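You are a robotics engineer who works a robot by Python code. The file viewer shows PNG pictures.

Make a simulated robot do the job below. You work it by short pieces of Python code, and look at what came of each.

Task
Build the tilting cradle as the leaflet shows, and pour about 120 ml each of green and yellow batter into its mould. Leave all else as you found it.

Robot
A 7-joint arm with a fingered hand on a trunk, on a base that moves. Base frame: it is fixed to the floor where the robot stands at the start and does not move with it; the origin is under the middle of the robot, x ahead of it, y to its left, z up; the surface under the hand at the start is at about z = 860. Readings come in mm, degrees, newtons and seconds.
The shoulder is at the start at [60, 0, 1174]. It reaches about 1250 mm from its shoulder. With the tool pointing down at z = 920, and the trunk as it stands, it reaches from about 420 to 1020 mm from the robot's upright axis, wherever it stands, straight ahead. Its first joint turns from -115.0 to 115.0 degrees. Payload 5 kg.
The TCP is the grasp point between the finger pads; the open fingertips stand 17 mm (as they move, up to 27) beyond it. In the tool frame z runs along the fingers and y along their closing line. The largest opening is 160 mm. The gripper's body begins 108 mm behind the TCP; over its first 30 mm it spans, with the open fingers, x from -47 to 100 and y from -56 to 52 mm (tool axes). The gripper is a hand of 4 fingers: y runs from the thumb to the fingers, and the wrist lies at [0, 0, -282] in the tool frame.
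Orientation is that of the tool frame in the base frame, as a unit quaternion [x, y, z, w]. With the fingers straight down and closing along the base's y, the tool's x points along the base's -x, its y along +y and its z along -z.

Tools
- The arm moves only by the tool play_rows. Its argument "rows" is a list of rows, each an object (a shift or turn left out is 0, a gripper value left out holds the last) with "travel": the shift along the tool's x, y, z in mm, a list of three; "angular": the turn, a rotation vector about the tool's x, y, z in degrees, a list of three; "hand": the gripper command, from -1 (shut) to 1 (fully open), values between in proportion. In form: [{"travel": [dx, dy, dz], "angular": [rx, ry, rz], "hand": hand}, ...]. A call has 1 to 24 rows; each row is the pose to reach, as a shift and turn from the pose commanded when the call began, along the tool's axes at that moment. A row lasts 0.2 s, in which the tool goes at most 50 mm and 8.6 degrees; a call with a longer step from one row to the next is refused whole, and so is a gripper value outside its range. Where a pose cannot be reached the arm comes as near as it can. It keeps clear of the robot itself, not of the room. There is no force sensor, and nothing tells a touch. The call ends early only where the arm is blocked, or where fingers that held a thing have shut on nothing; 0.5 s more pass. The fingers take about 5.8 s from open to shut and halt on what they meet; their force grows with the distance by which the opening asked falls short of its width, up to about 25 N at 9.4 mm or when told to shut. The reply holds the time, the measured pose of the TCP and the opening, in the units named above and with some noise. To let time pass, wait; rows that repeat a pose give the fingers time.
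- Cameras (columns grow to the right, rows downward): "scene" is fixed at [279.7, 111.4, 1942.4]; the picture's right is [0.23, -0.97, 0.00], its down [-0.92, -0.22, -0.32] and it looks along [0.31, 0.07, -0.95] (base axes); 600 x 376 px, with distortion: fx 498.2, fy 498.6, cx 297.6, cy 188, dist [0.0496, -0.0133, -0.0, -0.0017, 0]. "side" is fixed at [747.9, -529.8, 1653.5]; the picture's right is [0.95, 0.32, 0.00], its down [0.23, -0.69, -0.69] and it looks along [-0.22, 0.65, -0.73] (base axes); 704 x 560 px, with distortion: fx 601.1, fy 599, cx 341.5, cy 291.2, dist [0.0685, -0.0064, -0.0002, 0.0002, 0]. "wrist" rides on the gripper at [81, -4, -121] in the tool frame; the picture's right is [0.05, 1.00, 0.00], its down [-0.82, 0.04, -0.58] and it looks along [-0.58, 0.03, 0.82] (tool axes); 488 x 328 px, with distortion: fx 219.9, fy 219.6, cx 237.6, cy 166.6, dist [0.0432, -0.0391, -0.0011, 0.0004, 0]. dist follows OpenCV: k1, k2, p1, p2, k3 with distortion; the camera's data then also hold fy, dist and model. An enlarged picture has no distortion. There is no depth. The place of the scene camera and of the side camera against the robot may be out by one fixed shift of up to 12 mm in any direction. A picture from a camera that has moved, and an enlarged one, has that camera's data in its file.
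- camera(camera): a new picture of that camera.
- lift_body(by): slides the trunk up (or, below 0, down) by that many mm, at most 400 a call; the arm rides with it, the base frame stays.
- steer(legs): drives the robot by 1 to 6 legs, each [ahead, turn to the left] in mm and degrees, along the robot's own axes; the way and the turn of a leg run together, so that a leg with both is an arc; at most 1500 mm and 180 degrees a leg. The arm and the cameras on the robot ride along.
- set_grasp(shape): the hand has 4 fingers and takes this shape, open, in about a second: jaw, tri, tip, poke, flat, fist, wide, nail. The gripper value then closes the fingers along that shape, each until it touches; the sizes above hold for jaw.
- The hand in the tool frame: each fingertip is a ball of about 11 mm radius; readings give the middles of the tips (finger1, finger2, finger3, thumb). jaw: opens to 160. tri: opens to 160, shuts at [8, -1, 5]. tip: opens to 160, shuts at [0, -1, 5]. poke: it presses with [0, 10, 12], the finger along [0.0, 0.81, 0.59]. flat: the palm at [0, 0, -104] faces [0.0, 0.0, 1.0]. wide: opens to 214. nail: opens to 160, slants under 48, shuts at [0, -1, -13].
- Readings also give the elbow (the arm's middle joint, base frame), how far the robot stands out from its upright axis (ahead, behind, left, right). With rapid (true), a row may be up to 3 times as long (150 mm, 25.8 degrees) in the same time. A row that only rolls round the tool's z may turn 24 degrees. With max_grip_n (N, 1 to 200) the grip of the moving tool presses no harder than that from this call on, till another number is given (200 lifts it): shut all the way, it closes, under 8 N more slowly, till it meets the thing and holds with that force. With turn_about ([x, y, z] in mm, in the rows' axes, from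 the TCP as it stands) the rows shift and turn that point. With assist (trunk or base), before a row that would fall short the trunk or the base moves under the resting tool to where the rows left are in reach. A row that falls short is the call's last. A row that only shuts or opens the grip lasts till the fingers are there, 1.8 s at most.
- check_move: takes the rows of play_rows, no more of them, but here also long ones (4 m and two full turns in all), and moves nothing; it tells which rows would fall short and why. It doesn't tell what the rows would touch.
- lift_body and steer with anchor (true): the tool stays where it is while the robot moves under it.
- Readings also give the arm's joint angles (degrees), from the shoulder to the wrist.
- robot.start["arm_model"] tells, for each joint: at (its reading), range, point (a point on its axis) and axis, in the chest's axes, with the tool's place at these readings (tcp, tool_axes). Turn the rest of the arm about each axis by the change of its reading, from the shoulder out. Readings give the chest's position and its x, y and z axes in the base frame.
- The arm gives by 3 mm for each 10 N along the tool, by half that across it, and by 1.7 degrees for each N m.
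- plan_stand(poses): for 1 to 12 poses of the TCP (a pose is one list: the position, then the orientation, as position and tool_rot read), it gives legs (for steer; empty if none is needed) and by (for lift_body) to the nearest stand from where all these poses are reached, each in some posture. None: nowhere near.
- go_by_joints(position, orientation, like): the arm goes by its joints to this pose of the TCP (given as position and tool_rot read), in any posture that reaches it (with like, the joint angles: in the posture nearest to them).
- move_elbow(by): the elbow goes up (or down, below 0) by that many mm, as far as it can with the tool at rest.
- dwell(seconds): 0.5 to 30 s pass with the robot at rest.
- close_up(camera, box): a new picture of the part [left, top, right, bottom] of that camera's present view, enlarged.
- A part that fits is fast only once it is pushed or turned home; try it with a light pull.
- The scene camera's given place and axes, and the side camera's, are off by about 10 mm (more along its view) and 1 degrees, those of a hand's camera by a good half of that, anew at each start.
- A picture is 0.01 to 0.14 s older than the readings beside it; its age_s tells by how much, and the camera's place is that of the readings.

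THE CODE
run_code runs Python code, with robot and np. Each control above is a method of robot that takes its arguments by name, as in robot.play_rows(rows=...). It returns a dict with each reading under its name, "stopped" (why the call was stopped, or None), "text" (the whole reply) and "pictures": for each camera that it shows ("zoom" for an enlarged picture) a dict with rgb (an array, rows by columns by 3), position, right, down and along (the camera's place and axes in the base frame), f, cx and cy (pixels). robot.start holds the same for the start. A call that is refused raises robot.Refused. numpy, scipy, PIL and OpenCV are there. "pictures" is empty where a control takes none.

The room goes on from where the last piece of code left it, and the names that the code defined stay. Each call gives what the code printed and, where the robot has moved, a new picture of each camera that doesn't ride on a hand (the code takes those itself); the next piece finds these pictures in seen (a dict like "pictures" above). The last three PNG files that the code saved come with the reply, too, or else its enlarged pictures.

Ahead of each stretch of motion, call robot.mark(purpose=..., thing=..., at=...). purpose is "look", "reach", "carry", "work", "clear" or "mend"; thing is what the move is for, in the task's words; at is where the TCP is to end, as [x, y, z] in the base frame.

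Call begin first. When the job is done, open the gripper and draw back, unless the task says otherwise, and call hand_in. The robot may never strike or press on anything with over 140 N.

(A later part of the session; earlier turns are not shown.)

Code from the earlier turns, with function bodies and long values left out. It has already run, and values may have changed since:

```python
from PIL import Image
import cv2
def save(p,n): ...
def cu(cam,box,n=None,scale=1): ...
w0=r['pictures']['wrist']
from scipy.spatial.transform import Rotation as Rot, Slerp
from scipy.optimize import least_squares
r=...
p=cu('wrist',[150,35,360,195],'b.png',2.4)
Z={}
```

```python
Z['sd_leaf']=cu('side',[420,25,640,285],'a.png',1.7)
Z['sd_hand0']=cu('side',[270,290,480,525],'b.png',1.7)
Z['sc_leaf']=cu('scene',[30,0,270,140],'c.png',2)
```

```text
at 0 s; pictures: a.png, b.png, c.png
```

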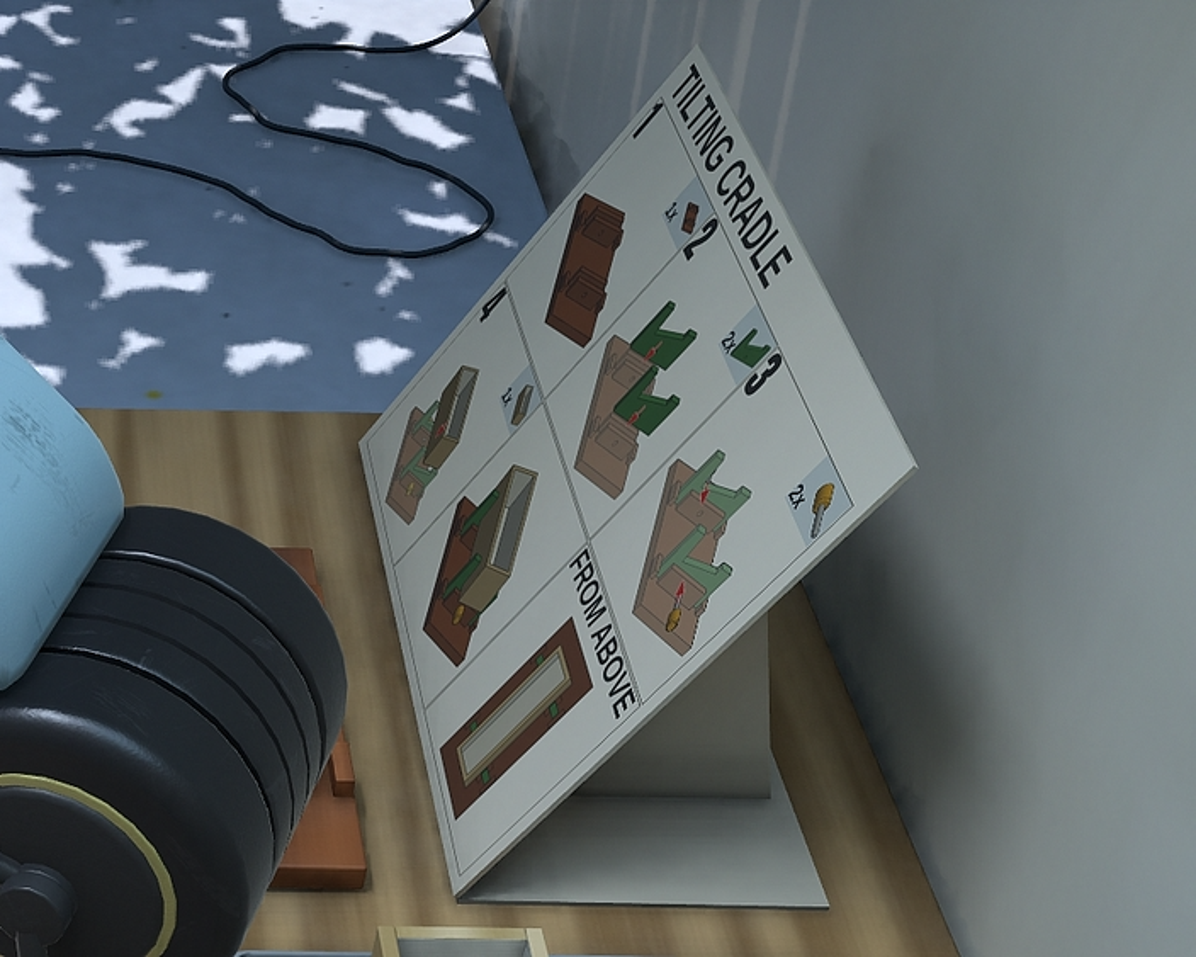

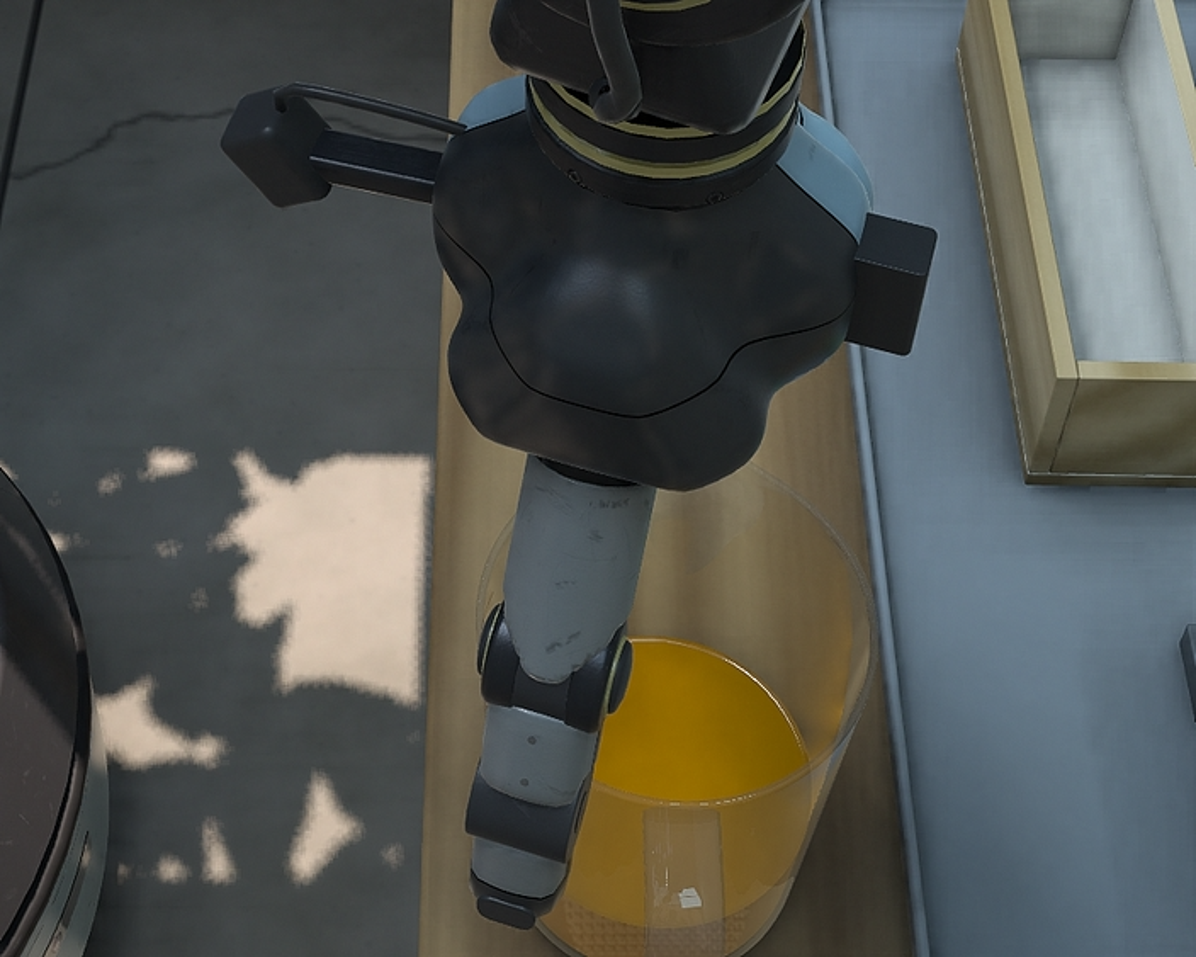

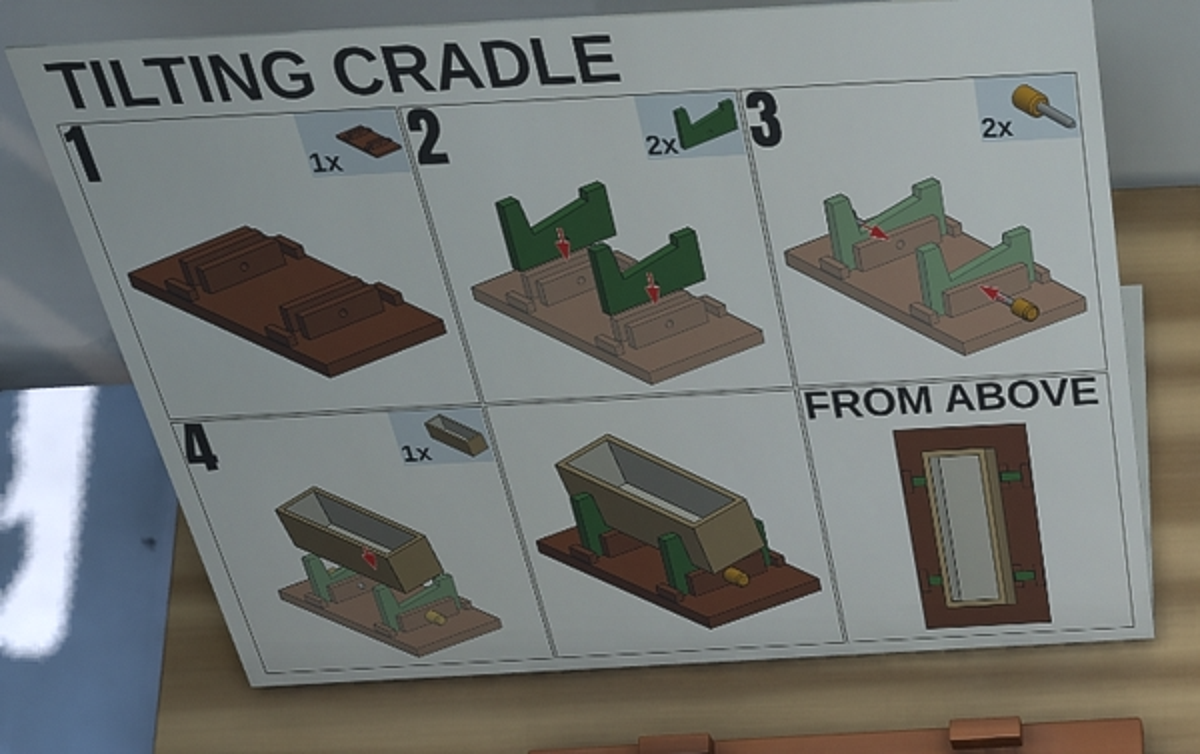

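```python
def camRP(p): return np.stack([p['right'],p['down'],p['along']],1).astype(float), np.array(p['position'],float)
def kind(p):
    P=np.array(p['position'])
    if np.linalg.norm(P-[279.7,111.4,1942.4])<1: return 'scene'
    if np.linalg.norm(P-[747.9,-529.8,1653.5])<1: return 'side'
    return 'wrist'
PAR={}; PRI={}
def par(n,v,s=None):
    PAR[n]=np.atleast_1d(np.array(v,float))
    if s is not None: PRI[n]=(PAR[n].copy(),np.ones_like(PAR[n])*np.array(s,float))
par('scene',[0]*6,[10,10,14,1,1,1]); par('side',[0]*6,[10,10,14,1,1,1]); par('wrist',[0]*6,[4,4,5,.5,.5,.5])
def rv(v): return Rot.from_rotvec(np.radians(v)).as_matrix()
def Rz(a): return rv([0,0,a])
def pkey(p): return 'n_%.1f_%.1f_%.1f'%tuple(p['position'])
def cam(p,Q=None):
    Q=Q or PAR
    R,P=camRP(p); k=kind(p); d=Q[k]
    if k=='wrist' and pkey(p) in Q:
        n=Q[pkey(p)]; t=P+R@np.array([0,-4,146.]); Rn=rv(n[3:]); P=t+Rn@(P-t)+n[:3]; R=Rn@R
    return R@rv(d[3:]), P+R@d[:3]
def proj(p,X,Q=None):
    R,P=cam(p,Q); c=(np.atleast_2d(X)-P)@R
    x=c[:,0]/c[:,2]; y=c[:,1]/c[:,2]
    if 'dist' in p:
        k1,k2,p1,p2,k3=p['dist']; r2=x*x+y*y; g=1+k1*r2+k2*r2*r2
        x,y=x*g+2*p1*x*y+p2*(r2+2*x*x), y*g+p1*(r2+2*y*y)+2*p2*x*y
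    return np.stack([x*p['f']+p['cx'],y*p.get('fy',p['f'])+p['cy']],1)
def ray(p,uv,s=1):
    R,P=cam(p); u=(np.array(uv,float)+.5)/s-.5
    if 'dist' in p:
        K=np.array([[p['f'],0,p['cx']],[0,p['fy'],p['cy']],[0,0,1]]); xy=cv2.undistortPoints(u.reshape(1,1,2),K,np.array(p['dist'])).ravel()
    else: xy=(u-[p['cx'],p['cy']])/p['f']
    d=R@np.r_[xy,1]; return P,d/np.linalg.norm(d)
def onz(p,uv,z,s=1):
    P,d=ray(p,uv,s); return P+d*(z-P[2])/d[2]
def tri(*rays):
    A=np.zeros((3,3));b=np.zeros(3)
    for P,d in rays: M=np.eye(3)-np.outer(d,d);A+=M;b+=M@P
    X=np.linalg.solve(A,b); return X,[round(float(np.linalg.norm(np.cross(X-P,d))),2) for P,d in rays]
# shapes. support local: a along length (tall post at -a), b thickness, z up
par('sup',[130,12,78,21,62,24,-35,36,38,54]) # L,T,Htall,wtall,Hshort,wshort, lowa,lowz, higha,highz
def suploc(n,Q):
    L,T,H1,w1,H2,w2,la,lz,ha,hz=Q['sup']
    d={'To':(-L/2,H1),'Ti':(-L/2+w1,H1),'So':(L/2,H2),'Si':(L/2-w2,H2),'lo':(la,lz),'hi':(ha,hz),'Tb':(-L/2,0),'Sb':(L/2,0)}[n[:2]]
    return np.array([d[0],T/2*(1 if n[2]=='+' else -1),d[1]])
par('ztray',863); par('ztab',860,4)
par('A',[880,-40,-73]); par('B',[970,-20,107]); par('M',[790,160,17]); par('mould',[70,210,62,7])
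par('base',[570,430,17]); par('bd',[150,270,12,68,7,10,50,28,66.5,8,16,12]) # W,L,T, slot off, halfgap, cheek t, cheek halflen, cheek h, stop in, stop t, stop halfw, stop h
def place(pose,z,X): return Rz(pose[2])@X+np.array([pose[0],pose[1],z])
def baseloc(a,Q):
    W,L,T,so,hg,ct,cl,ch,si,st,sw,sh=Q['bd']
    if a[0]=='c': return np.array([a[1]*W/2,a[2]*L/2,a[3]*T])
    if a[0]=='k': # slot side, cheek side, outer(1)/inner(0), end, top
        return np.array([a[4]*cl,a[1]*so+a[2]*(hg+a[3]*ct),T+a[5]*ch])
    if a[0]=='s': # slot side, end, outer, side, top
        return np.array([a[2]*(si+a[3]*st),a[1]*so+a[4]*sw,T+a[5]*sh])
    if a[0]=='h': # slot side, cheek side, outer
        return np.array([Q['hole'][0],a[1]*so+a[2]*(hg+a[3]*ct),T+Q['hole'][1]])
par('hole',[0,15],[.01,3])
HP={}
def point(n,Q):
    t=n[0]
    if t in('A','B'): return place(Q[t],Q['ztray'][0],suploc(n[1],Q))
    if t=='M':
        W,L,H,w=Q['mould']; i=n[4] if len(n)>4 else 0
        return place(Q['M'],Q['ztray'][0],np.array([n[1]*(W/2-i*w),n[2]*(L/2-i*w),n[3]*H]))
    if t.startswith('base'): return place(Q[t],Q['ztab'][0],baseloc(n[1:],Q))
    if t=='f': return Q['f_'+n[1]]
    if t=='t': return np.r_[Q['t_'+n[1]],Q['ztab']]
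    if t=='hand':
        P,R,k=HP[n[2]]; e=Q[k]; return P+e[:3]+rv(e[3:])@R@Q['h_'+n[1]]
OBS={}
def obs(z,s,lst,sig=1.5):
    p=Z[z]
    if kind(p)=='wrist' and pkey(p) not in PAR: par(pkey(p),[0]*6,[.5,.5,.5,.12,.12,.12])
    OBS[z]=[(n,(np.array(uv,float)+.5)/s-.5,sig/s) for n,uv in lst]
    for n,uv in lst:
        if n[0]=='f' and 'f_'+n[1] not in PAR: par('f_'+n[1],onz(p,uv,900,s))
        if n[0]=='t' and 't_'+n[1] not in PAR: par('t_'+n[1],onz(p,uv,860,s)[:2])
def bundle(show=True):
    global COV
    keys=list(PAR); sizes=[len(PAR[k]) for k in keys]; off=np.cumsum([0]+sizes)
    def un(x): return {k:x[off[i]:off[i+1]] for i,k in enumerate(keys)}
    def res(x,det=False):
        Q=un(x); out=[]
        for z,l in OBS.items():
            X=np.array([point(n,Q) for n,_,_ in l]); e=(proj(Z[z],X,Q)-np.array([u for _,u,_ in l]))/np.array([s for *_,s in l])[:,None]
            if det: print(z,'rms %.2f'%np.sqrt((e**2).mean()),[(l[i][0],e[i].round(1).tolist()) for i in range(len(l)) if np.abs(e[i]).max()>2.5])
            out.append(e.ravel())
        for k,(m,s) in PRI.items(): out.append((Q[k]-m)/s)
        return np.concatenate(out)
    s=least_squares(res,np.concatenate([PAR[k] for k in keys]),loss='soft_l1',f_scale=2)
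    PAR.update({k:v.copy() for k,v in un(s.x).items()})
    sd=un(np.sqrt(np.diag(np.linalg.pinv(s.jac.T@s.jac)))); COV=sd
    if show:
        res(s.x,True)
        for k in keys: print(k,PAR[k],'+-',sd[k])
# A: yaw -73: a points right, b(+) = far.  B: yaw 107: a points left, b(+) = near
A=lambda n:('A',n); B=lambda n:('B',n)
obs('sc_sup',2,[(B('So-'),(319,149)),(B('Si-'),(414,144)),(B('Si+'),(418,185)),(B('So+'),(323,190)),(B('hi+'),(416,208)),(B('lo-'),(702,178)),(B('lo+'),(707,217)),(B('Ti-'),(787,77)),(B('To-'),(868,72)),(B('To+'),(875,114)),(B('Ti+'),(794,118)),
 (A('To+'),(398,469)),(A('Ti+'),(481,464)),(A('Ti-'),(486,508)),(A('To-'),(402,513)),(A('lo-'),(475,593)),(A('hi+'),(797,506)),(A('hi-'),(803,548)),(A('Si+'),(815,485)),(A('So+'),(912,479)),(A('So-'),(920,522)),(A('Si-'),(822,528))])
obs('sd_sup',1.7,[(A('To-'),(266,96)),(A('To+'),(320,96)),(A('Ti+'),(339,177)),(A('Ti-'),(284,177)),(A('lo-'),(244,315)),(A('lo+'),(297,316)),(A('Si-'),(351,614)),(A('Si+'),(408,614)),(A('So+'),(434,729)),(A('So-'),(374,729)),(A('Sb-'),(302,850)),(A('Sb+'),(358,851)),
 (B('So+'),(706,154)),(B('So-'),(758,155)),(B('Si-'),(790,251)),(B('Si+'),(736,251)),(B('hi+'),(723,280)),(B('hi-'),(776,280)),(B('lo+'),(808,655)),(B('Ti+'),(897,595)),(B('Ti-'),(957,596)),(B('To-'),(990,694)),(B('To+'),(928,694)),(B('Tb+'),(791,859)),(B('Tb-'),(851,860))])
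obs('w0_sup',2.4,[(A('So-'),(320,388)),(A('Si-'),(416,373)),(A('Si+'),(420,404)),(A('So+'),(327,419)),(A('Ti-'),(797,384)),(A('To-'),(886,371)),(A('To+'),(887,403)),(A('Ti+'),(800,416)),(A('lo-'),(716,252)),(A('lo+'),(719,284)),(A('hi-'),(416,341)),
 (B('To+'),(398,687)),(B('Ti+'),(472,679)),(B('Ti-'),(474,703)),(B('To-'),(402,711)),(B('Si+'),(776,568)),(B('So+'),(862,557)),(B('So-'),(863,582)),(B('Si-'),(778,593)),(B('lo+'),(481,535)),(B('lo-'),(484,559)),(B('hi+'),(758,537))],2)
obs('sd_mould',1.5,[(('M',-1,1,1),(300,67)),(('M',1,1,1),(547,70)),(('M',1,-1,1),(697,665)),(('M',-1,-1,1),(406,659)),(('M',-1,-1,0),(362,806)),(('M',1,-1,0),(638,811)),(('M',-1,1,1,1),(329,85)),(('M',1,1,1,1),(524,88)),(('M',1,-1,1,1),(660,640)),(('M',-1,-1,1,1),(432,636))])
obs('sc_mould',2,[(('M',-1,1,1),(218,624)),(('M',1,1,1),(201,380)),(('M',1,-1,1),(975,336)),(('M',-1,-1,1),(1008,577)),(('M',-1,-1,0),(965,680)),(('M',-1,1,0),(218,723)),(('M',-1,1,1,1),(244,596)),(('M',1,1,1,1),(230,403)),(('M',1,-1,1,1),(951,361)),(('M',-1,-1,1,1),(978,553)),(('f','pL'),(417,64)),(('f','pR'),(724,47))])
obs('sd_pin',1.5,[(('f','pL'),(521,134)),(('f','pR'),(650,502))])
b='base'
obs('sc_bL',2,[((b,'c',1,1,1),(330,86)),((b,'c',-1,1,1),(301,708)),((b,'c',-1,1,0),(322,727)),
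 ((b,'k',1,1,1,1,1),(517,135)),((b,'k',1,1,0,1,1),(559,132)),((b,'k',1,1,1,-1,1),(502,545)),((b,'k',1,1,0,-1,1),(546,542)),((b,'k',1,1,0,-1,0),(577,577)),((b,'k',1,1,1,-1,0),(535,580)),
 ((b,'k',1,-1,0,1,1),(616,129)),((b,'k',1,-1,1,1,1),(659,127)),((b,'k',1,-1,0,-1,1),(604,538)),((b,'k',1,-1,1,-1,1),(648,536)),((b,'k',1,-1,1,-1,0),(677,572)),
 ((b,'s',1,1,1,1,1),(542,60)),((b,'s',1,1,1,-1,1),(676,52)),((b,'s',1,1,0,1,1),(541,98)),((b,'s',1,1,0,-1,1),(675,90)),((b,'s',1,1,0,-1,0),(686,108)),
 ((b,'s',1,-1,0,1,1),(522,634)),((b,'s',1,-1,0,-1,1),(662,626)),((b,'s',1,-1,1,1,1),(520,674)),((b,'s',1,-1,1,-1,1),(661,666)),((b,'h',1,1,0),(567,353)),((b,'h',1,-1,1),(666,347))])
obs('sc_bR',2,[((b,'c',1,-1,1),(883,43)),((b,'c',-1,-1,1),(905,677)),((b,'c',-1,-1,0),(907,696)),
 ((b,'k',-1,1,1,1,1),(496,126)),((b,'k',-1,1,0,1,1),(540,123)),((b,'k',-1,1,1,-1,1),(498,543)),((b,'k',-1,1,0,-1,1),(543,541)),((b,'k',-1,1,0,-1,0),(559,577)),((b,'k',-1,1,1,-1,0),(516,580)),
 ((b,'k',-1,-1,0,1,1),(597,119)),((b,'k',-1,-1,1,1,1),(640,117)),((b,'k',-1,-1,0,-1,1),(602,537)),((b,'k',-1,-1,1,-1,1),(647,534)),((b,'k',-1,-1,1,-1,0),(662,572)),
 ((b,'s',-1,1,1,1,1),(508,49)),((b,'s',-1,1,1,-1,1),(645,41)),((b,'s',-1,1,0,1,1),(508,88)),((b,'s',-1,1,0,-1,1),(646,80)),((b,'s',-1,1,0,-1,0),(651,98)),
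 ((b,'s',-1,-1,0,1,1),(513,634)),((b,'s',-1,-1,0,-1,1),(655,626)),((b,'s',-1,-1,1,1,1),(513,676)),((b,'s',-1,-1,1,-1,1),(656,667)),((b,'h',-1,1,0),(549,347)),((b,'h',-1,-1,1),(650,341))])
obs('sd_leaf',1.7,[(('f','l_tl'),(695,46)),(('f','l_bl'),(359,443)),(('f','l_gtr'),(853,506)),(('f','l_gtl'),(662,97)),(('f','l_x1'),(544,401)),(('f','l_x2'),(588,541)),(('f','l_br'),(454,895)),(('f','l_foot'),(829,907)),((b,'c',1,-1,1),(365,869)),((b,'c',1,-1,0),(363,889)),((b,'c',1,1,1),(312,548))],2)
obs('sc_leaf',2,[(('f','l_tl'),(6,48)),(('f','l_bl'),(251,687)),(('f','l_gtr'),(1076,72)),(('f','l_gtl'),(58,124)),(('f','l_x1'),(484,404)),(('f','l_x2'),(795,388)),(('f','l_br'),(1154,637)),(('f','l_foot'),(1142,285))],2)
bundle()
```

```text
sc_sup rms 0.63 []
sd_sup rms 0.50 []
w0_sup rms 0.54 []
sd_mould rms 0.43 []
sc_mould rms 0.35 []
sd_pin rms 0.17 []
sc_bL rms 0.39 []
sc_bR rms 0.53 []
sd_leaf rms 0.46 []
sc_leaf rms 0.25 []
scene [-13.74  -0.23   4.68  -0.06  -0.35   0.39] +- [5.96 4.94 9.92 0.12 0.17 0.41]
side [ -4.85  -1.49 -10.41   0.44   0.76   0.58] +- [5.02 4.15 7.97 0.1  0.31 0.32]
wrist [-1.26 -1.14  5.25 -0.18  0.17 -0.57] +- [3.71 3.44 3.99 0.19 0.3  0.36]
sup [129.5   11.55  78.98  19.68  58.61  23.41 -37.16  35.02  39.93  48.47] +- [1.34 0.16 0.89 0.25 0.71 0.29 0.41 0.55 0.45 0.67]
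ztray [865.92] +- [3.98]
ztab [862.85] +- [3.88]
A [884.58 -88.   -73.27] +- [5.   4.49 0.44]
B [980.32 -59.02 106.77] +- [5.66 4.93 0.44]
M [795.8  136.11  16.8 ] +- [5.08 5.24 0.43]
mould [ 75.41 219.67  69.06   7.83] +- [0.81 2.28 0.85 0.17]
base [600.29 442.06  16.52] +- [6.19 7.45 0.43]
bd [154.5  279.04  16.4   70.03   6.57   9.8   49.84  27.22  66.09   9.61  15.84  11.17] +- [1.64 2.9  0.78 0.73 0.12 0.17 0.52 0.47 0.69 0.2  0.18 0.38]
hole [-0.   15.22] +- [0.01 0.54]
n_595.2_-186.1_1191.9 [ 0.01 -0.02 -0.05 -0.01 -0.01  0.03] +- [0.5  0.5  0.5  0.12 0.12 0.12]
f_pL [918.13 215.05 929.04] +- [5.96 6.07 3.68]
f_pR [944.29 128.88 929.05] +- [5.82 5.61 3.68]
f_l_tl [ 784.11  780.94 1126.39] +- [ 8.55 10.78  3.81]
f_l_bl [639.89 739.58 866.36] +- [ 8.09 10.38  4.59]
f_l_gtr [ 886.27  383.26 1099.74] +- [6.56 7.3  3.5 ]
f_l_gtl [ 772.11  768.06 1100.46] +- [ 8.42 10.64  3.75]
f_l_x1 [747.02 621.14 986.72] +- [7.45 9.24 3.84]
f_l_x2 [784.89 493.39 986.15] +- [6.79 8.1  3.76]
f_l_br [759.38 336.72 867.36] +- [5.89 6.75 4.28]
f_l_foot [943.75 391.3  864.  ] +- [6.93 7.56 4.34]
at 0 s; pictures: none, as the robot has not moved
```

```python
print(robot.start['position'],robot.start['tool_rot'])
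YAW=16.7; O=np.array([600.3,442.1,0]); RT=Rz(YAW); U=RT[:,0]; V=RT[:,1]; UP=np.array([0,0,1.])
def T(X): return (np.array(X)-O)@RT
def W(x): return np.array(x)@RT.T+O
# jug rim
sc=[(385,405),(455,468),(560,523),(640,531),(720,505),(785,440),(805,370),(798,290)]
sd=[(600,48),(690,110),(750,200),(773,290),(755,380),(690,465),(600,510),(510,520),(400,497),(220,240),(260,135)]
wr=[(650,152),(760,158),(880,240),(1000,355),(1028,420),(1000,480),(900,600),(780,700),(620,735),(450,685),(340,570),(318,440),(365,305)]
for z in [990,1005,1020,1035]:
    print(z)
    for nm,l,s in [('sc_jug0',sc,2),('sd_jug0',sd,1.5),('w0_jug',wr,2.4)]:
        X=np.array([T(onz(Z[nm],u,z,s)) for u in l]); print('  ',nm,X.min(0),X.max(0))
S0=robot.start['pictures']
for u in [(52,255),(542,229),(499,22),(262,36)]: print('table',T(onz(S0['scene'],u,862)))
for k in PAR:
    if k.startswith('f_'): print(k,T(PAR[k]))
for k in 'ABM': print(k,T(np.r_[PAR[k][:2],866]))
R0=Rot.from_quat([0,1,0,0]).as_matrix()
def ori(psi,tilt=0): return Rz(psi)@rv([0,-tilt,0])@R0   # tilt>0: fingers point along heading psi, camera low
CMD=[np.array([677.6,-181.6,1071.4]),R0.copy()]
def row(P,R,h=None):
    d={'travel':(CMD[1].T@(P-CMD[0])).tolist(),'angular':np.degrees(Rot.from_matrix(CMD[1].T@R).as_rotvec()).tolist()}
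    if h is not None: d['hand']=float(np.clip(h/80-1,-1,1))
    return d
def check(wps): 
    r=robot.check_move(rows=[row(np.array(w[0],float),w[1]) for w in wps]); print(r['text']); return r
gA=place(PAR['A'],866,np.array([28,0,45.])); gB=place(PAR['B'],866,np.array([28,0,45.]))
r=check([(gA+[0,0,130],ori(-73)),(gA,ori(-73)),(gA+[0,0,130],ori(-73)),(W([28,70,1040]),ori(16.5)),(W([28,70,924]),ori(16.5)),(W([28,70,1040]),ori(16.5)),(gB+[0,0,130],ori(-73)),(gB,ori(-73)),(gB+[0,0,130],ori(-73)),(W([28,-70,1040]),ori(-163.5)),(W([28,-70,924]),ori(-163.5))])
print(r.keys())
```

```text
[678.6, -180.8, 1071.4] [0.0, 1.0, 0.0, 0.0]
990
   sc_jug0 [-139.35 -665.44  990.  ] [ -72.07 -544.44  990.  ]
   sd_jug0 [-143.75 -650.68  990.  ] [ -22.85 -534.77  990.  ]
   w0_jug [-139.88 -663.19  990.  ] [ -14.74 -522.99  990.  ]
1005
   sc_jug0 [-143.47 -658.25 1005.  ] [ -77.25 -539.17 1005.  ]
   sd_jug0 [-143.72 -658.02 1005.  ] [ -25.52 -544.7  1005.  ]
   w0_jug [-143.22 -658.53 1005.  ] [ -27.61 -529.01 1005.  ]
1020
   sc_jug0 [-147.59 -651.06 1020.  ] [ -82.43 -533.89 1020.  ]
   sd_jug0 [-143.7  -665.36 1020.  ] [ -28.19 -554.62 1020.  ]
   w0_jug [-146.55 -653.87 1020.  ] [ -40.48 -535.03 1020.  ]
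1035
   sc_jug0 [-151.7  -643.87 1035.  ] [ -87.62 -528.62 1035.  ]
   sd_jug0 [-143.67 -672.7  1035.  ] [ -30.87 -564.55 1035.  ]
   w0_jug [-149.89 -649.21 1035.  ] [ -53.35 -541.05 1035.  ]
table [-159.1   314.67  862.  ]
table [-166.62 -752.01  862.  ]
table [ 369.84 -757.15  862.  ]
table [ 369.77 -157.77  862.  ]
f_pL [ 239.18 -308.81  929.04]
f_pR [ 239.48 -398.85  929.05]
f_l_tl [ 273.42  271.73 1126.39]
f_l_bl [123.41 273.56 866.36]
f_l_gtr [ 257.   -138.54 1099.74]
f_l_gtl [ 258.23  262.83 1100.46]
f_l_x1 [191.98 129.32 986.72]
f_l_x2 [191.54  -3.92 986.15]
f_l_br [ 122.08 -146.64  867.36]
f_l_foot [ 314.37 -147.35  864.  ]
A [ 119.96 -589.43  866.  ]
B [ 219.99 -589.19  866.  ]
M [  99.32 -349.27  866.  ]
every row is in reach
fingertips at the last pose, as now bent (base frame): [[702.0, 305.0, 917.0], [673.0, 297.0, 917.0], [644.0, 288.0, 917.0], [621.0, 471.0, 920.0]]
dict_keys(['stopped', 'text', 'every row is in reach', 'fingertips at the last pose, as now bent (base frame)', 'pictures'])
at 0 s; pictures: scene, side
```

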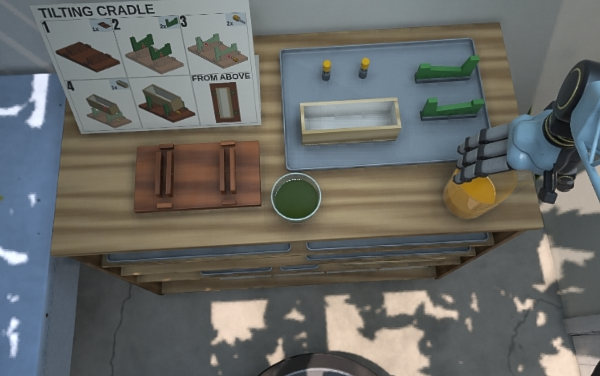

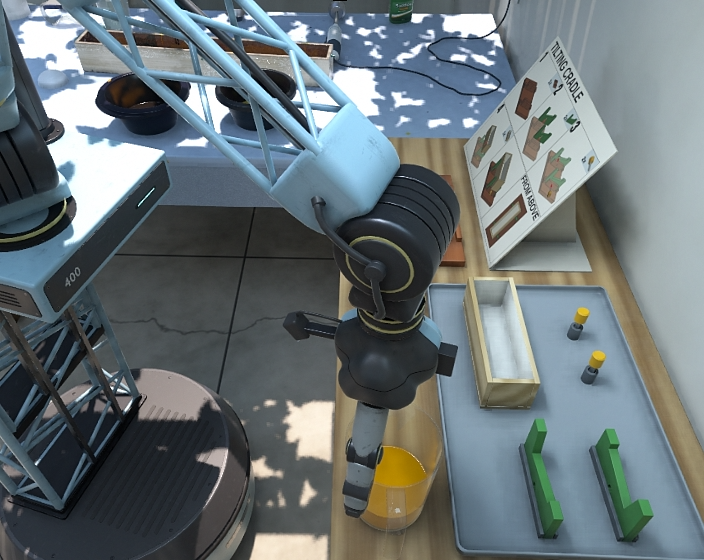

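```python
HAND=[160.]; LOG=[]
def dense(wps,blend=40):
    Ps=[CMD[0]]+[np.array(w[0],float) for w in wps]; Rs=[CMD[1]]+[w[1] for w in wps]
    qs=[Rot.from_matrix(R).as_quat() for R in Rs]
    for i in range(1,len(qs)):
        if qs[i]@qs[i-1]<0: qs[i]=-qs[i]
    def at(i,t):
        d=np.arccos(np.clip(qs[i]@qs[i+1],-1,1))
        q=qs[i]*(1-t)+qs[i+1]*t if d<1e-5 else (np.sin((1-t)*d)*qs[i]+np.sin(t*d)*qs[i+1])/np.sin(d)
        return np.r_[Ps[i]*(1-t)+Ps[i+1]*t,q]
    n=len(wps); L=[max(np.linalg.norm(Ps[i+1]-Ps[i]),1e-6) for i in range(n)]; out=[]
    fr=[min(.5,blend/l) for l in L]
    for i in range(n):
        a=fr[i] if i>0 else 0; b=1-fr[i] if i<n-1 else 1
        out+=[at(i,t) for t in np.linspace(a,b,60)]
        if i<n-1:
            p0,p1,p2=at(i,b),at(i,1),at(i+1,fr[i+1])
            out+=[(1-t)**2*p0+2*t*(1-t)*p1+t*t*p2 for t in np.linspace(0,1,40)]
    out=np.array(out); out[:,3:]/=np.linalg.norm(out[:,3:],axis=1)[:,None]
    return out
def path(wps,v=40,w=7.5,blend=40,nmin=2,ramp=2.0):
    D=dense(wps,blend); R=Rot.from_quat(D[:,3:])
    ds=np.maximum(np.linalg.norm(np.diff(D[:,:3],axis=0),axis=1)/v,np.degrees((R[:-1].inv()*R[1:]).magnitude())/w)+1e-9
    s=np.r_[0,np.cumsum(ds)]; N=max(nmin,int(np.ceil(s[-1]+min(ramp,s[-1]))))
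    t=np.linspace(0,N,N*50+1); rr=max(min(ramp,s[-1],N/2),1e-3); vel=np.minimum(1,np.minimum(t,N-t)/rr); c=np.r_[0,np.cumsum((vel[1:]+vel[:-1])/2)]; c=c/c[-1]*s[-1]
    ss=c[50::50]; X=np.stack([np.interp(ss,s,D[:,k]) for k in range(7)],1)
    return [(x[:3],Rot.from_quat(x[3:]).as_matrix()) for x in X]
def rep(r):
    global LAST
    LAST=r; P=np.array(r['position']); R=Rot.from_quat(r['tool_rot']).as_matrix()
    e=np.degrees(Rot.from_matrix(R@CMD[1].T).as_rotvec()); LOG.append((CMD[0].copy(),CMD[1].copy(),P,R))
    print('t',r['t'],'stop',r['stopped'],'T',T(P),'err(base)',P-CMD[0],e,'w',r['gripper_width'],'\n  j',r['joint angles'],'tips',r['fingertips'],'trunk',r.get('trunk travel left (down, up)'))
def play(poses,hs=None,**kw):
    for i in range(0,len(poses),24):
        ch=poses[i:i+24]
        rows=[row(P,R,None if hs is None else hs[i+j]) for j,(P,R) in enumerate(ch)]
        r=robot.play_rows(rows=rows,**kw)
        CMD[0],CMD[1]=np.array(ch[-1][0],float),ch[-1][1].copy()
        if hs is not None: HAND[0]=hs[i+len(ch)-1]
        rep(r)
        if r['stopped'] or np.linalg.norm(np.array(r['position'])-CMD[0])>8: print(r['text']); raise RuntimeError('stopped')
    return r
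def go(wps,h=None,hfrom=0,v=40,w=7.5,blend=40,nmin=2,**kw):
    ps=path(wps,v,w,blend,nmin); hs=None
    if h is not None: hs=[HAND[0] if i<hfrom else h for i in range(len(ps))]
    print('rows',len(ps)); return play(ps,hs,**kw)
def grip(h,n=1,**kw): return play([(CMD[0],CMD[1])]*n,[h]*n,**kw)
def mark(p,t,at): robot.mark(purpose=p,thing=t,at=[float(x) for x in at])
def zoomat(c,X,half,n=None,s=None):
    p=robot.camera(camera=c)['pictures'][c] if c=='wrist' else S0[c]
    H,Wd=p['rgb'].shape[:2]; u=proj(p,X)[0]; hw=half; hh=half*H/Wd
    u=np.clip(u,[hw,hh],[Wd-hw,H-hh])
    return cu(c,[int(u[0]-hw),int(u[1]-hh),int(u[0]+hw),int(u[1]+hh)],n,s or SC[c])
SC={'scene':2,'side':1.7,'wrist':2.4}
def wfull(n,s=2.4):
    p=robot.camera(camera='wrist')['pictures']['wrist']; im=Image.fromarray(np.array(p['rgb'],dtype=np.uint8)); im.resize((int(im.width*s),int(im.height*s)),Image.BICUBIC).save(n); return p
mark('reach','green support',gA)
r=go([(gA+[-40,-12,150],ori(-62)),(gA+[0,0,55],ori(-73.25))],h=52,blend=70,nmin=17)
print(r['text'],r['pictures'].keys())
Z['w1_sup']=cu('wrist',[60,40,440,300],'a.png',2.4)
Z['sd_h1']=zoomat('side',CMD[0]+[0,0,30],110,'b.png')
Z['sc_h1']=zoomat('scene',CMD[0]+[0,0,30],80,'c.png')
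```

```text
rows 17
t 3.9 stop None T [ 120.97 -617.82  965.1 ] err(base) [ 1.06 -0.09 -0.9 ] [0.14 0.18 0.08] w 52.8 
  j [10.6, 52.6, 4.9, 68.1, -4.3, 59.6, -22.3] tips [[29.5, 36.1, 5.7], [-0.1, 36.6, 6.3], [-29.6, 36.0, 5.9], [0.0, -39.7, 3.9]] trunk [-529.0, 461.0]
t: 3.9
position: [893.7, -114.9, 965.1]
tool_rot: [0.596, 0.803, 0.0, -0.002]
gripper_width: 52.8
shape: jaw
fingertips: [[29.5, 36.1, 5.7], [-0.1, 36.6, 6.3], [-29.6, 36.0, 5.9], [0.0, -39.7, 3.9]]
joint angles: [10.6, 52.6, 4.9, 68.1, -4.3, 59.6, -22.3]
elbow: [473.6, -73.2, 1442.3]
joints allow a turn about the tool's z of: [220.0, -170.0]
trunk travel left (down, up): [-529.0, 461.0]
robot x, y, heading: [-0.2, -2.1, -0.0]
stands out: [983.0, 310.0, 350.0, 350.0]
chest position: [0.3, -0.4, 1174.9]
chest axes: [[1.0, 0.0, -0.0001], [0.0, 1.0, 0.0001], [0.0001, -0.0001, 1.0]] dict_keys([])
at 4 s; pictures: scene, side, a.png, b.png, c.png
```

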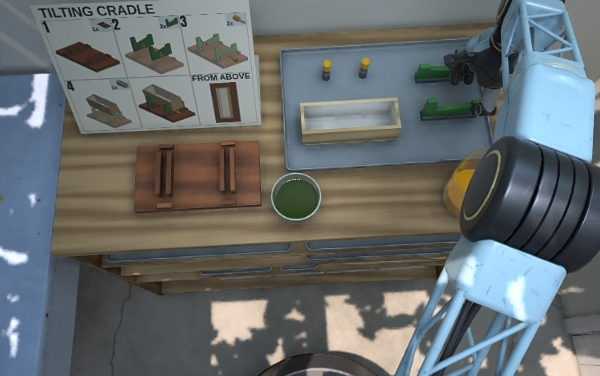

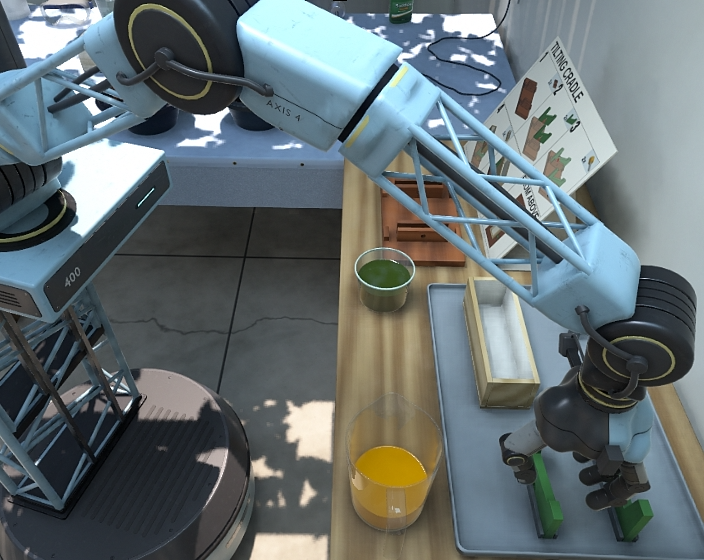

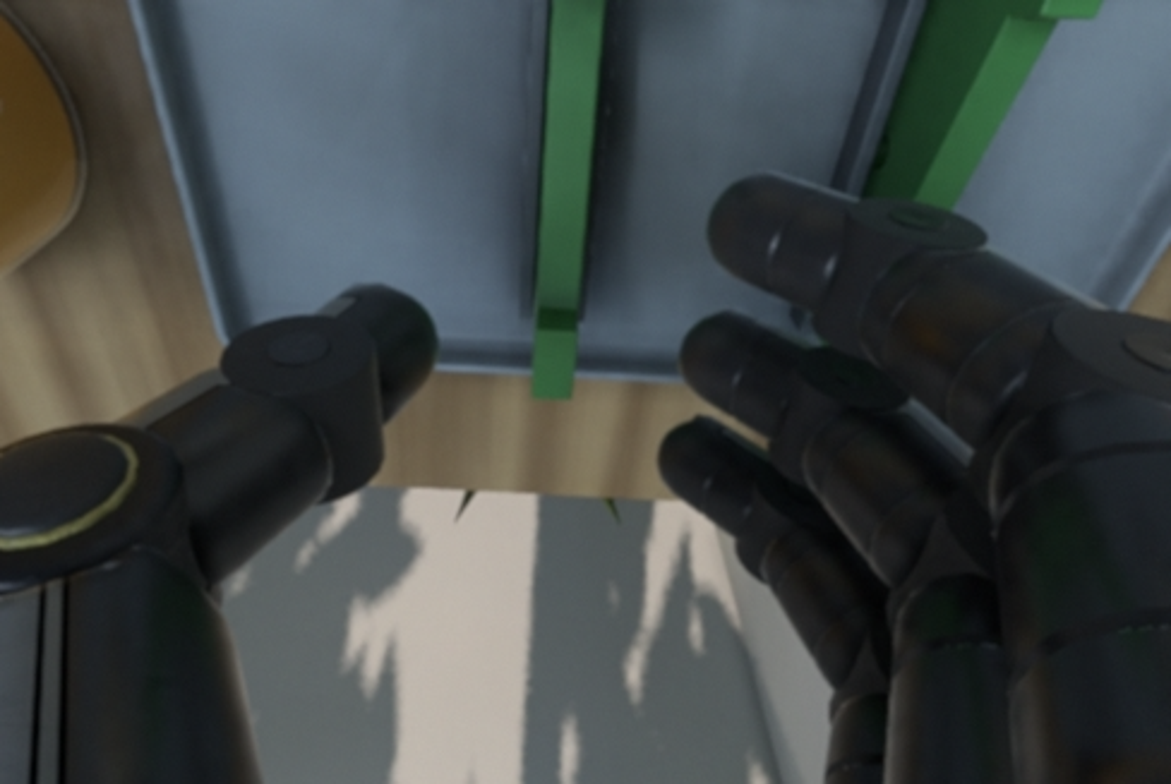

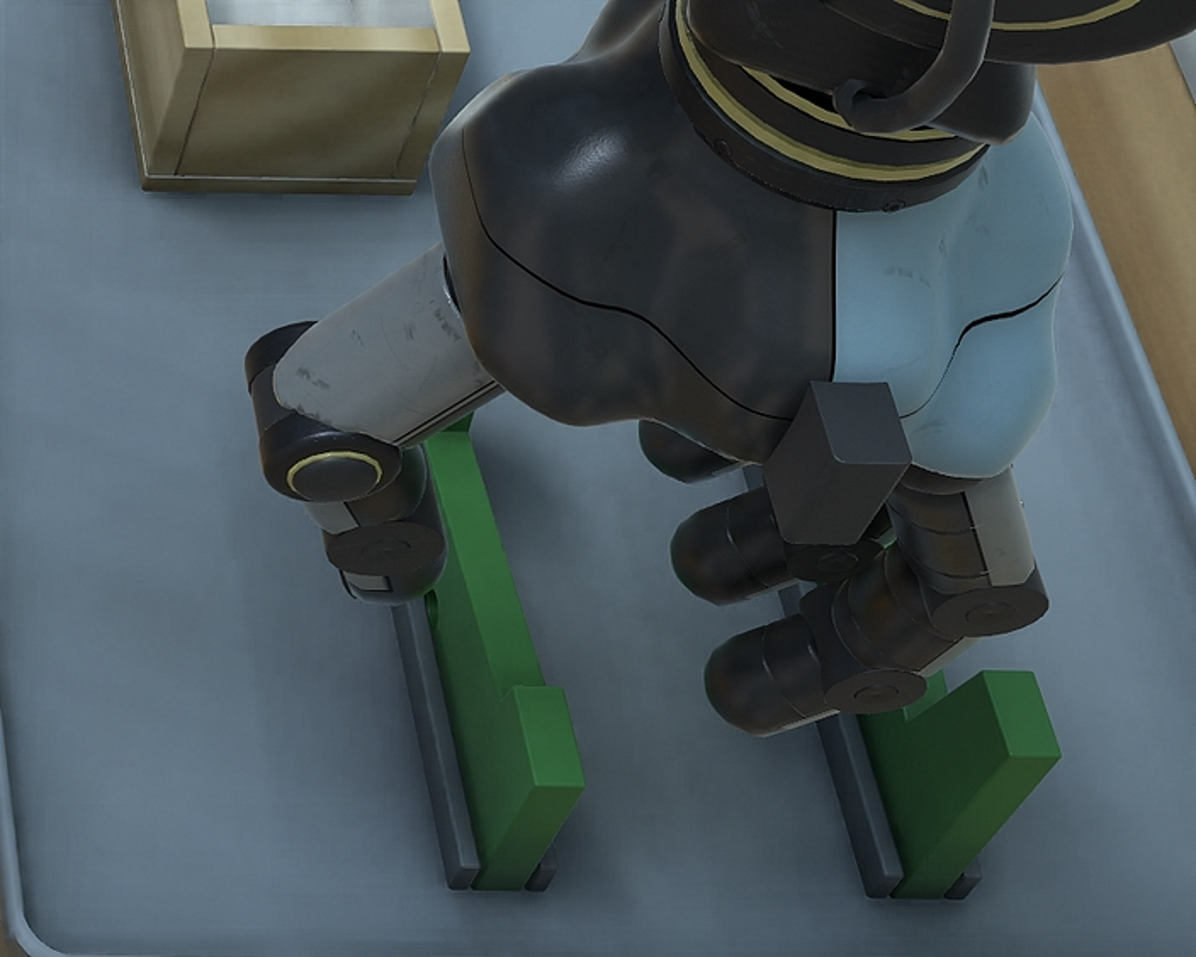

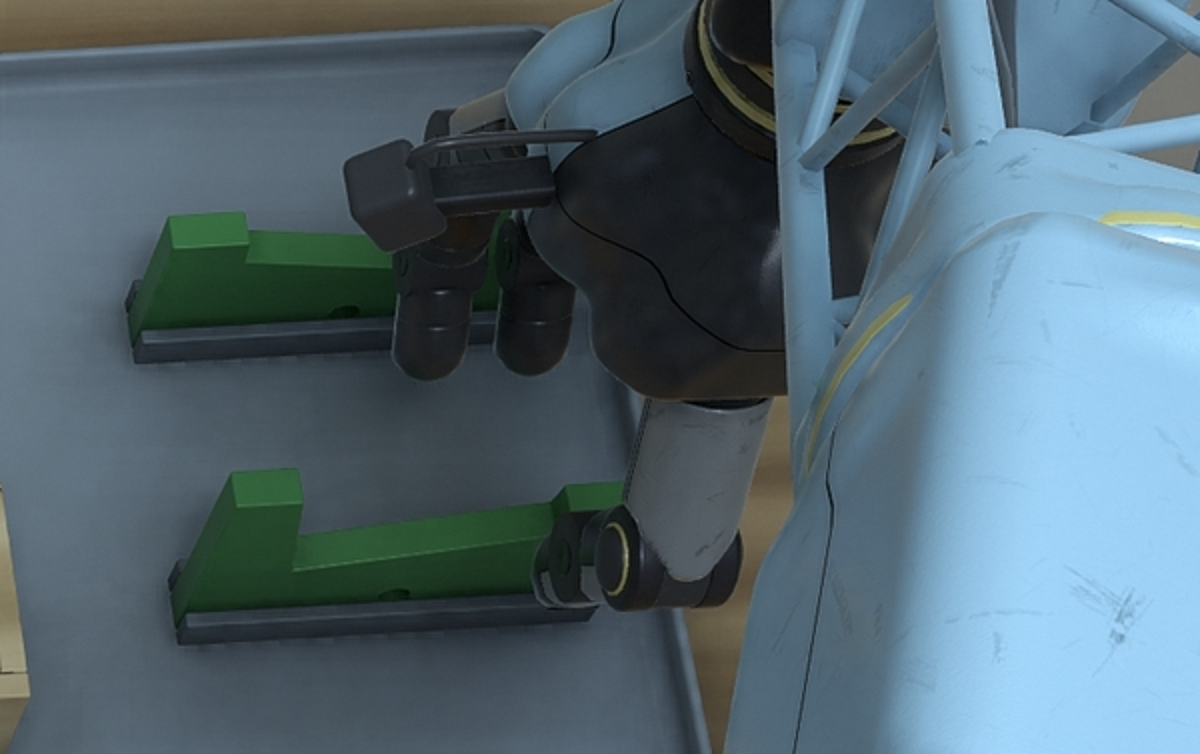

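```python
Z['sd_t1']=zoomat('side',CMD[0],60,'a.png')
Z['sc_t1']=zoomat('scene',CMD[0],50,'b.png')
Z['w1_top']=cu('wrist',[190,0,450,175],'c.png',2.4)
Z['sd_cup']=cu('side',[325,225,445,322]); Z['sd_jug1']=cu('side',[310,385,490,560]); Z['sd_base1']=cu('side',[365,170,485,275])
Z['w1_full']=robot.camera(camera='wrist')['pictures']['wrist']
for p,(P,R) in [(Z['w0_sup'],(np.array(robot.start['position']),R0)),(Z['w1_sup'],LOG[-1][2:]),(Z['w0_sup'],(np.array([677.6,-181.6,1071.4]),R0)),(Z['w1_sup'],CMD)]:
    Rc,Pc=camRP(p); print(R.T@(Pc-P),(R.T@Rc*1000).ravel())
```

```text
[  83.4   -5.3 -120.5] [  51.1 -813.9 -578.8  998.7   40.3   31.5   -2.3 -579.6  814.9]
[  80.53   -4.46 -120.53] [  51.63 -815.13 -576.93  998.63   40.33   32.34   -3.11 -577.92  816.08]
[  82.4   -4.5 -120.5] [  51.1 -813.9 -578.8  998.7   40.3   31.5   -2.3 -579.6  814.9]
[  79.75   -3.3  -119.9 ] [  53.07 -816.92 -574.26  998.56   42.89   31.22   -0.9  -575.2   818.  ]
at 4 s; pictures: a.png, b.png, c.png
```

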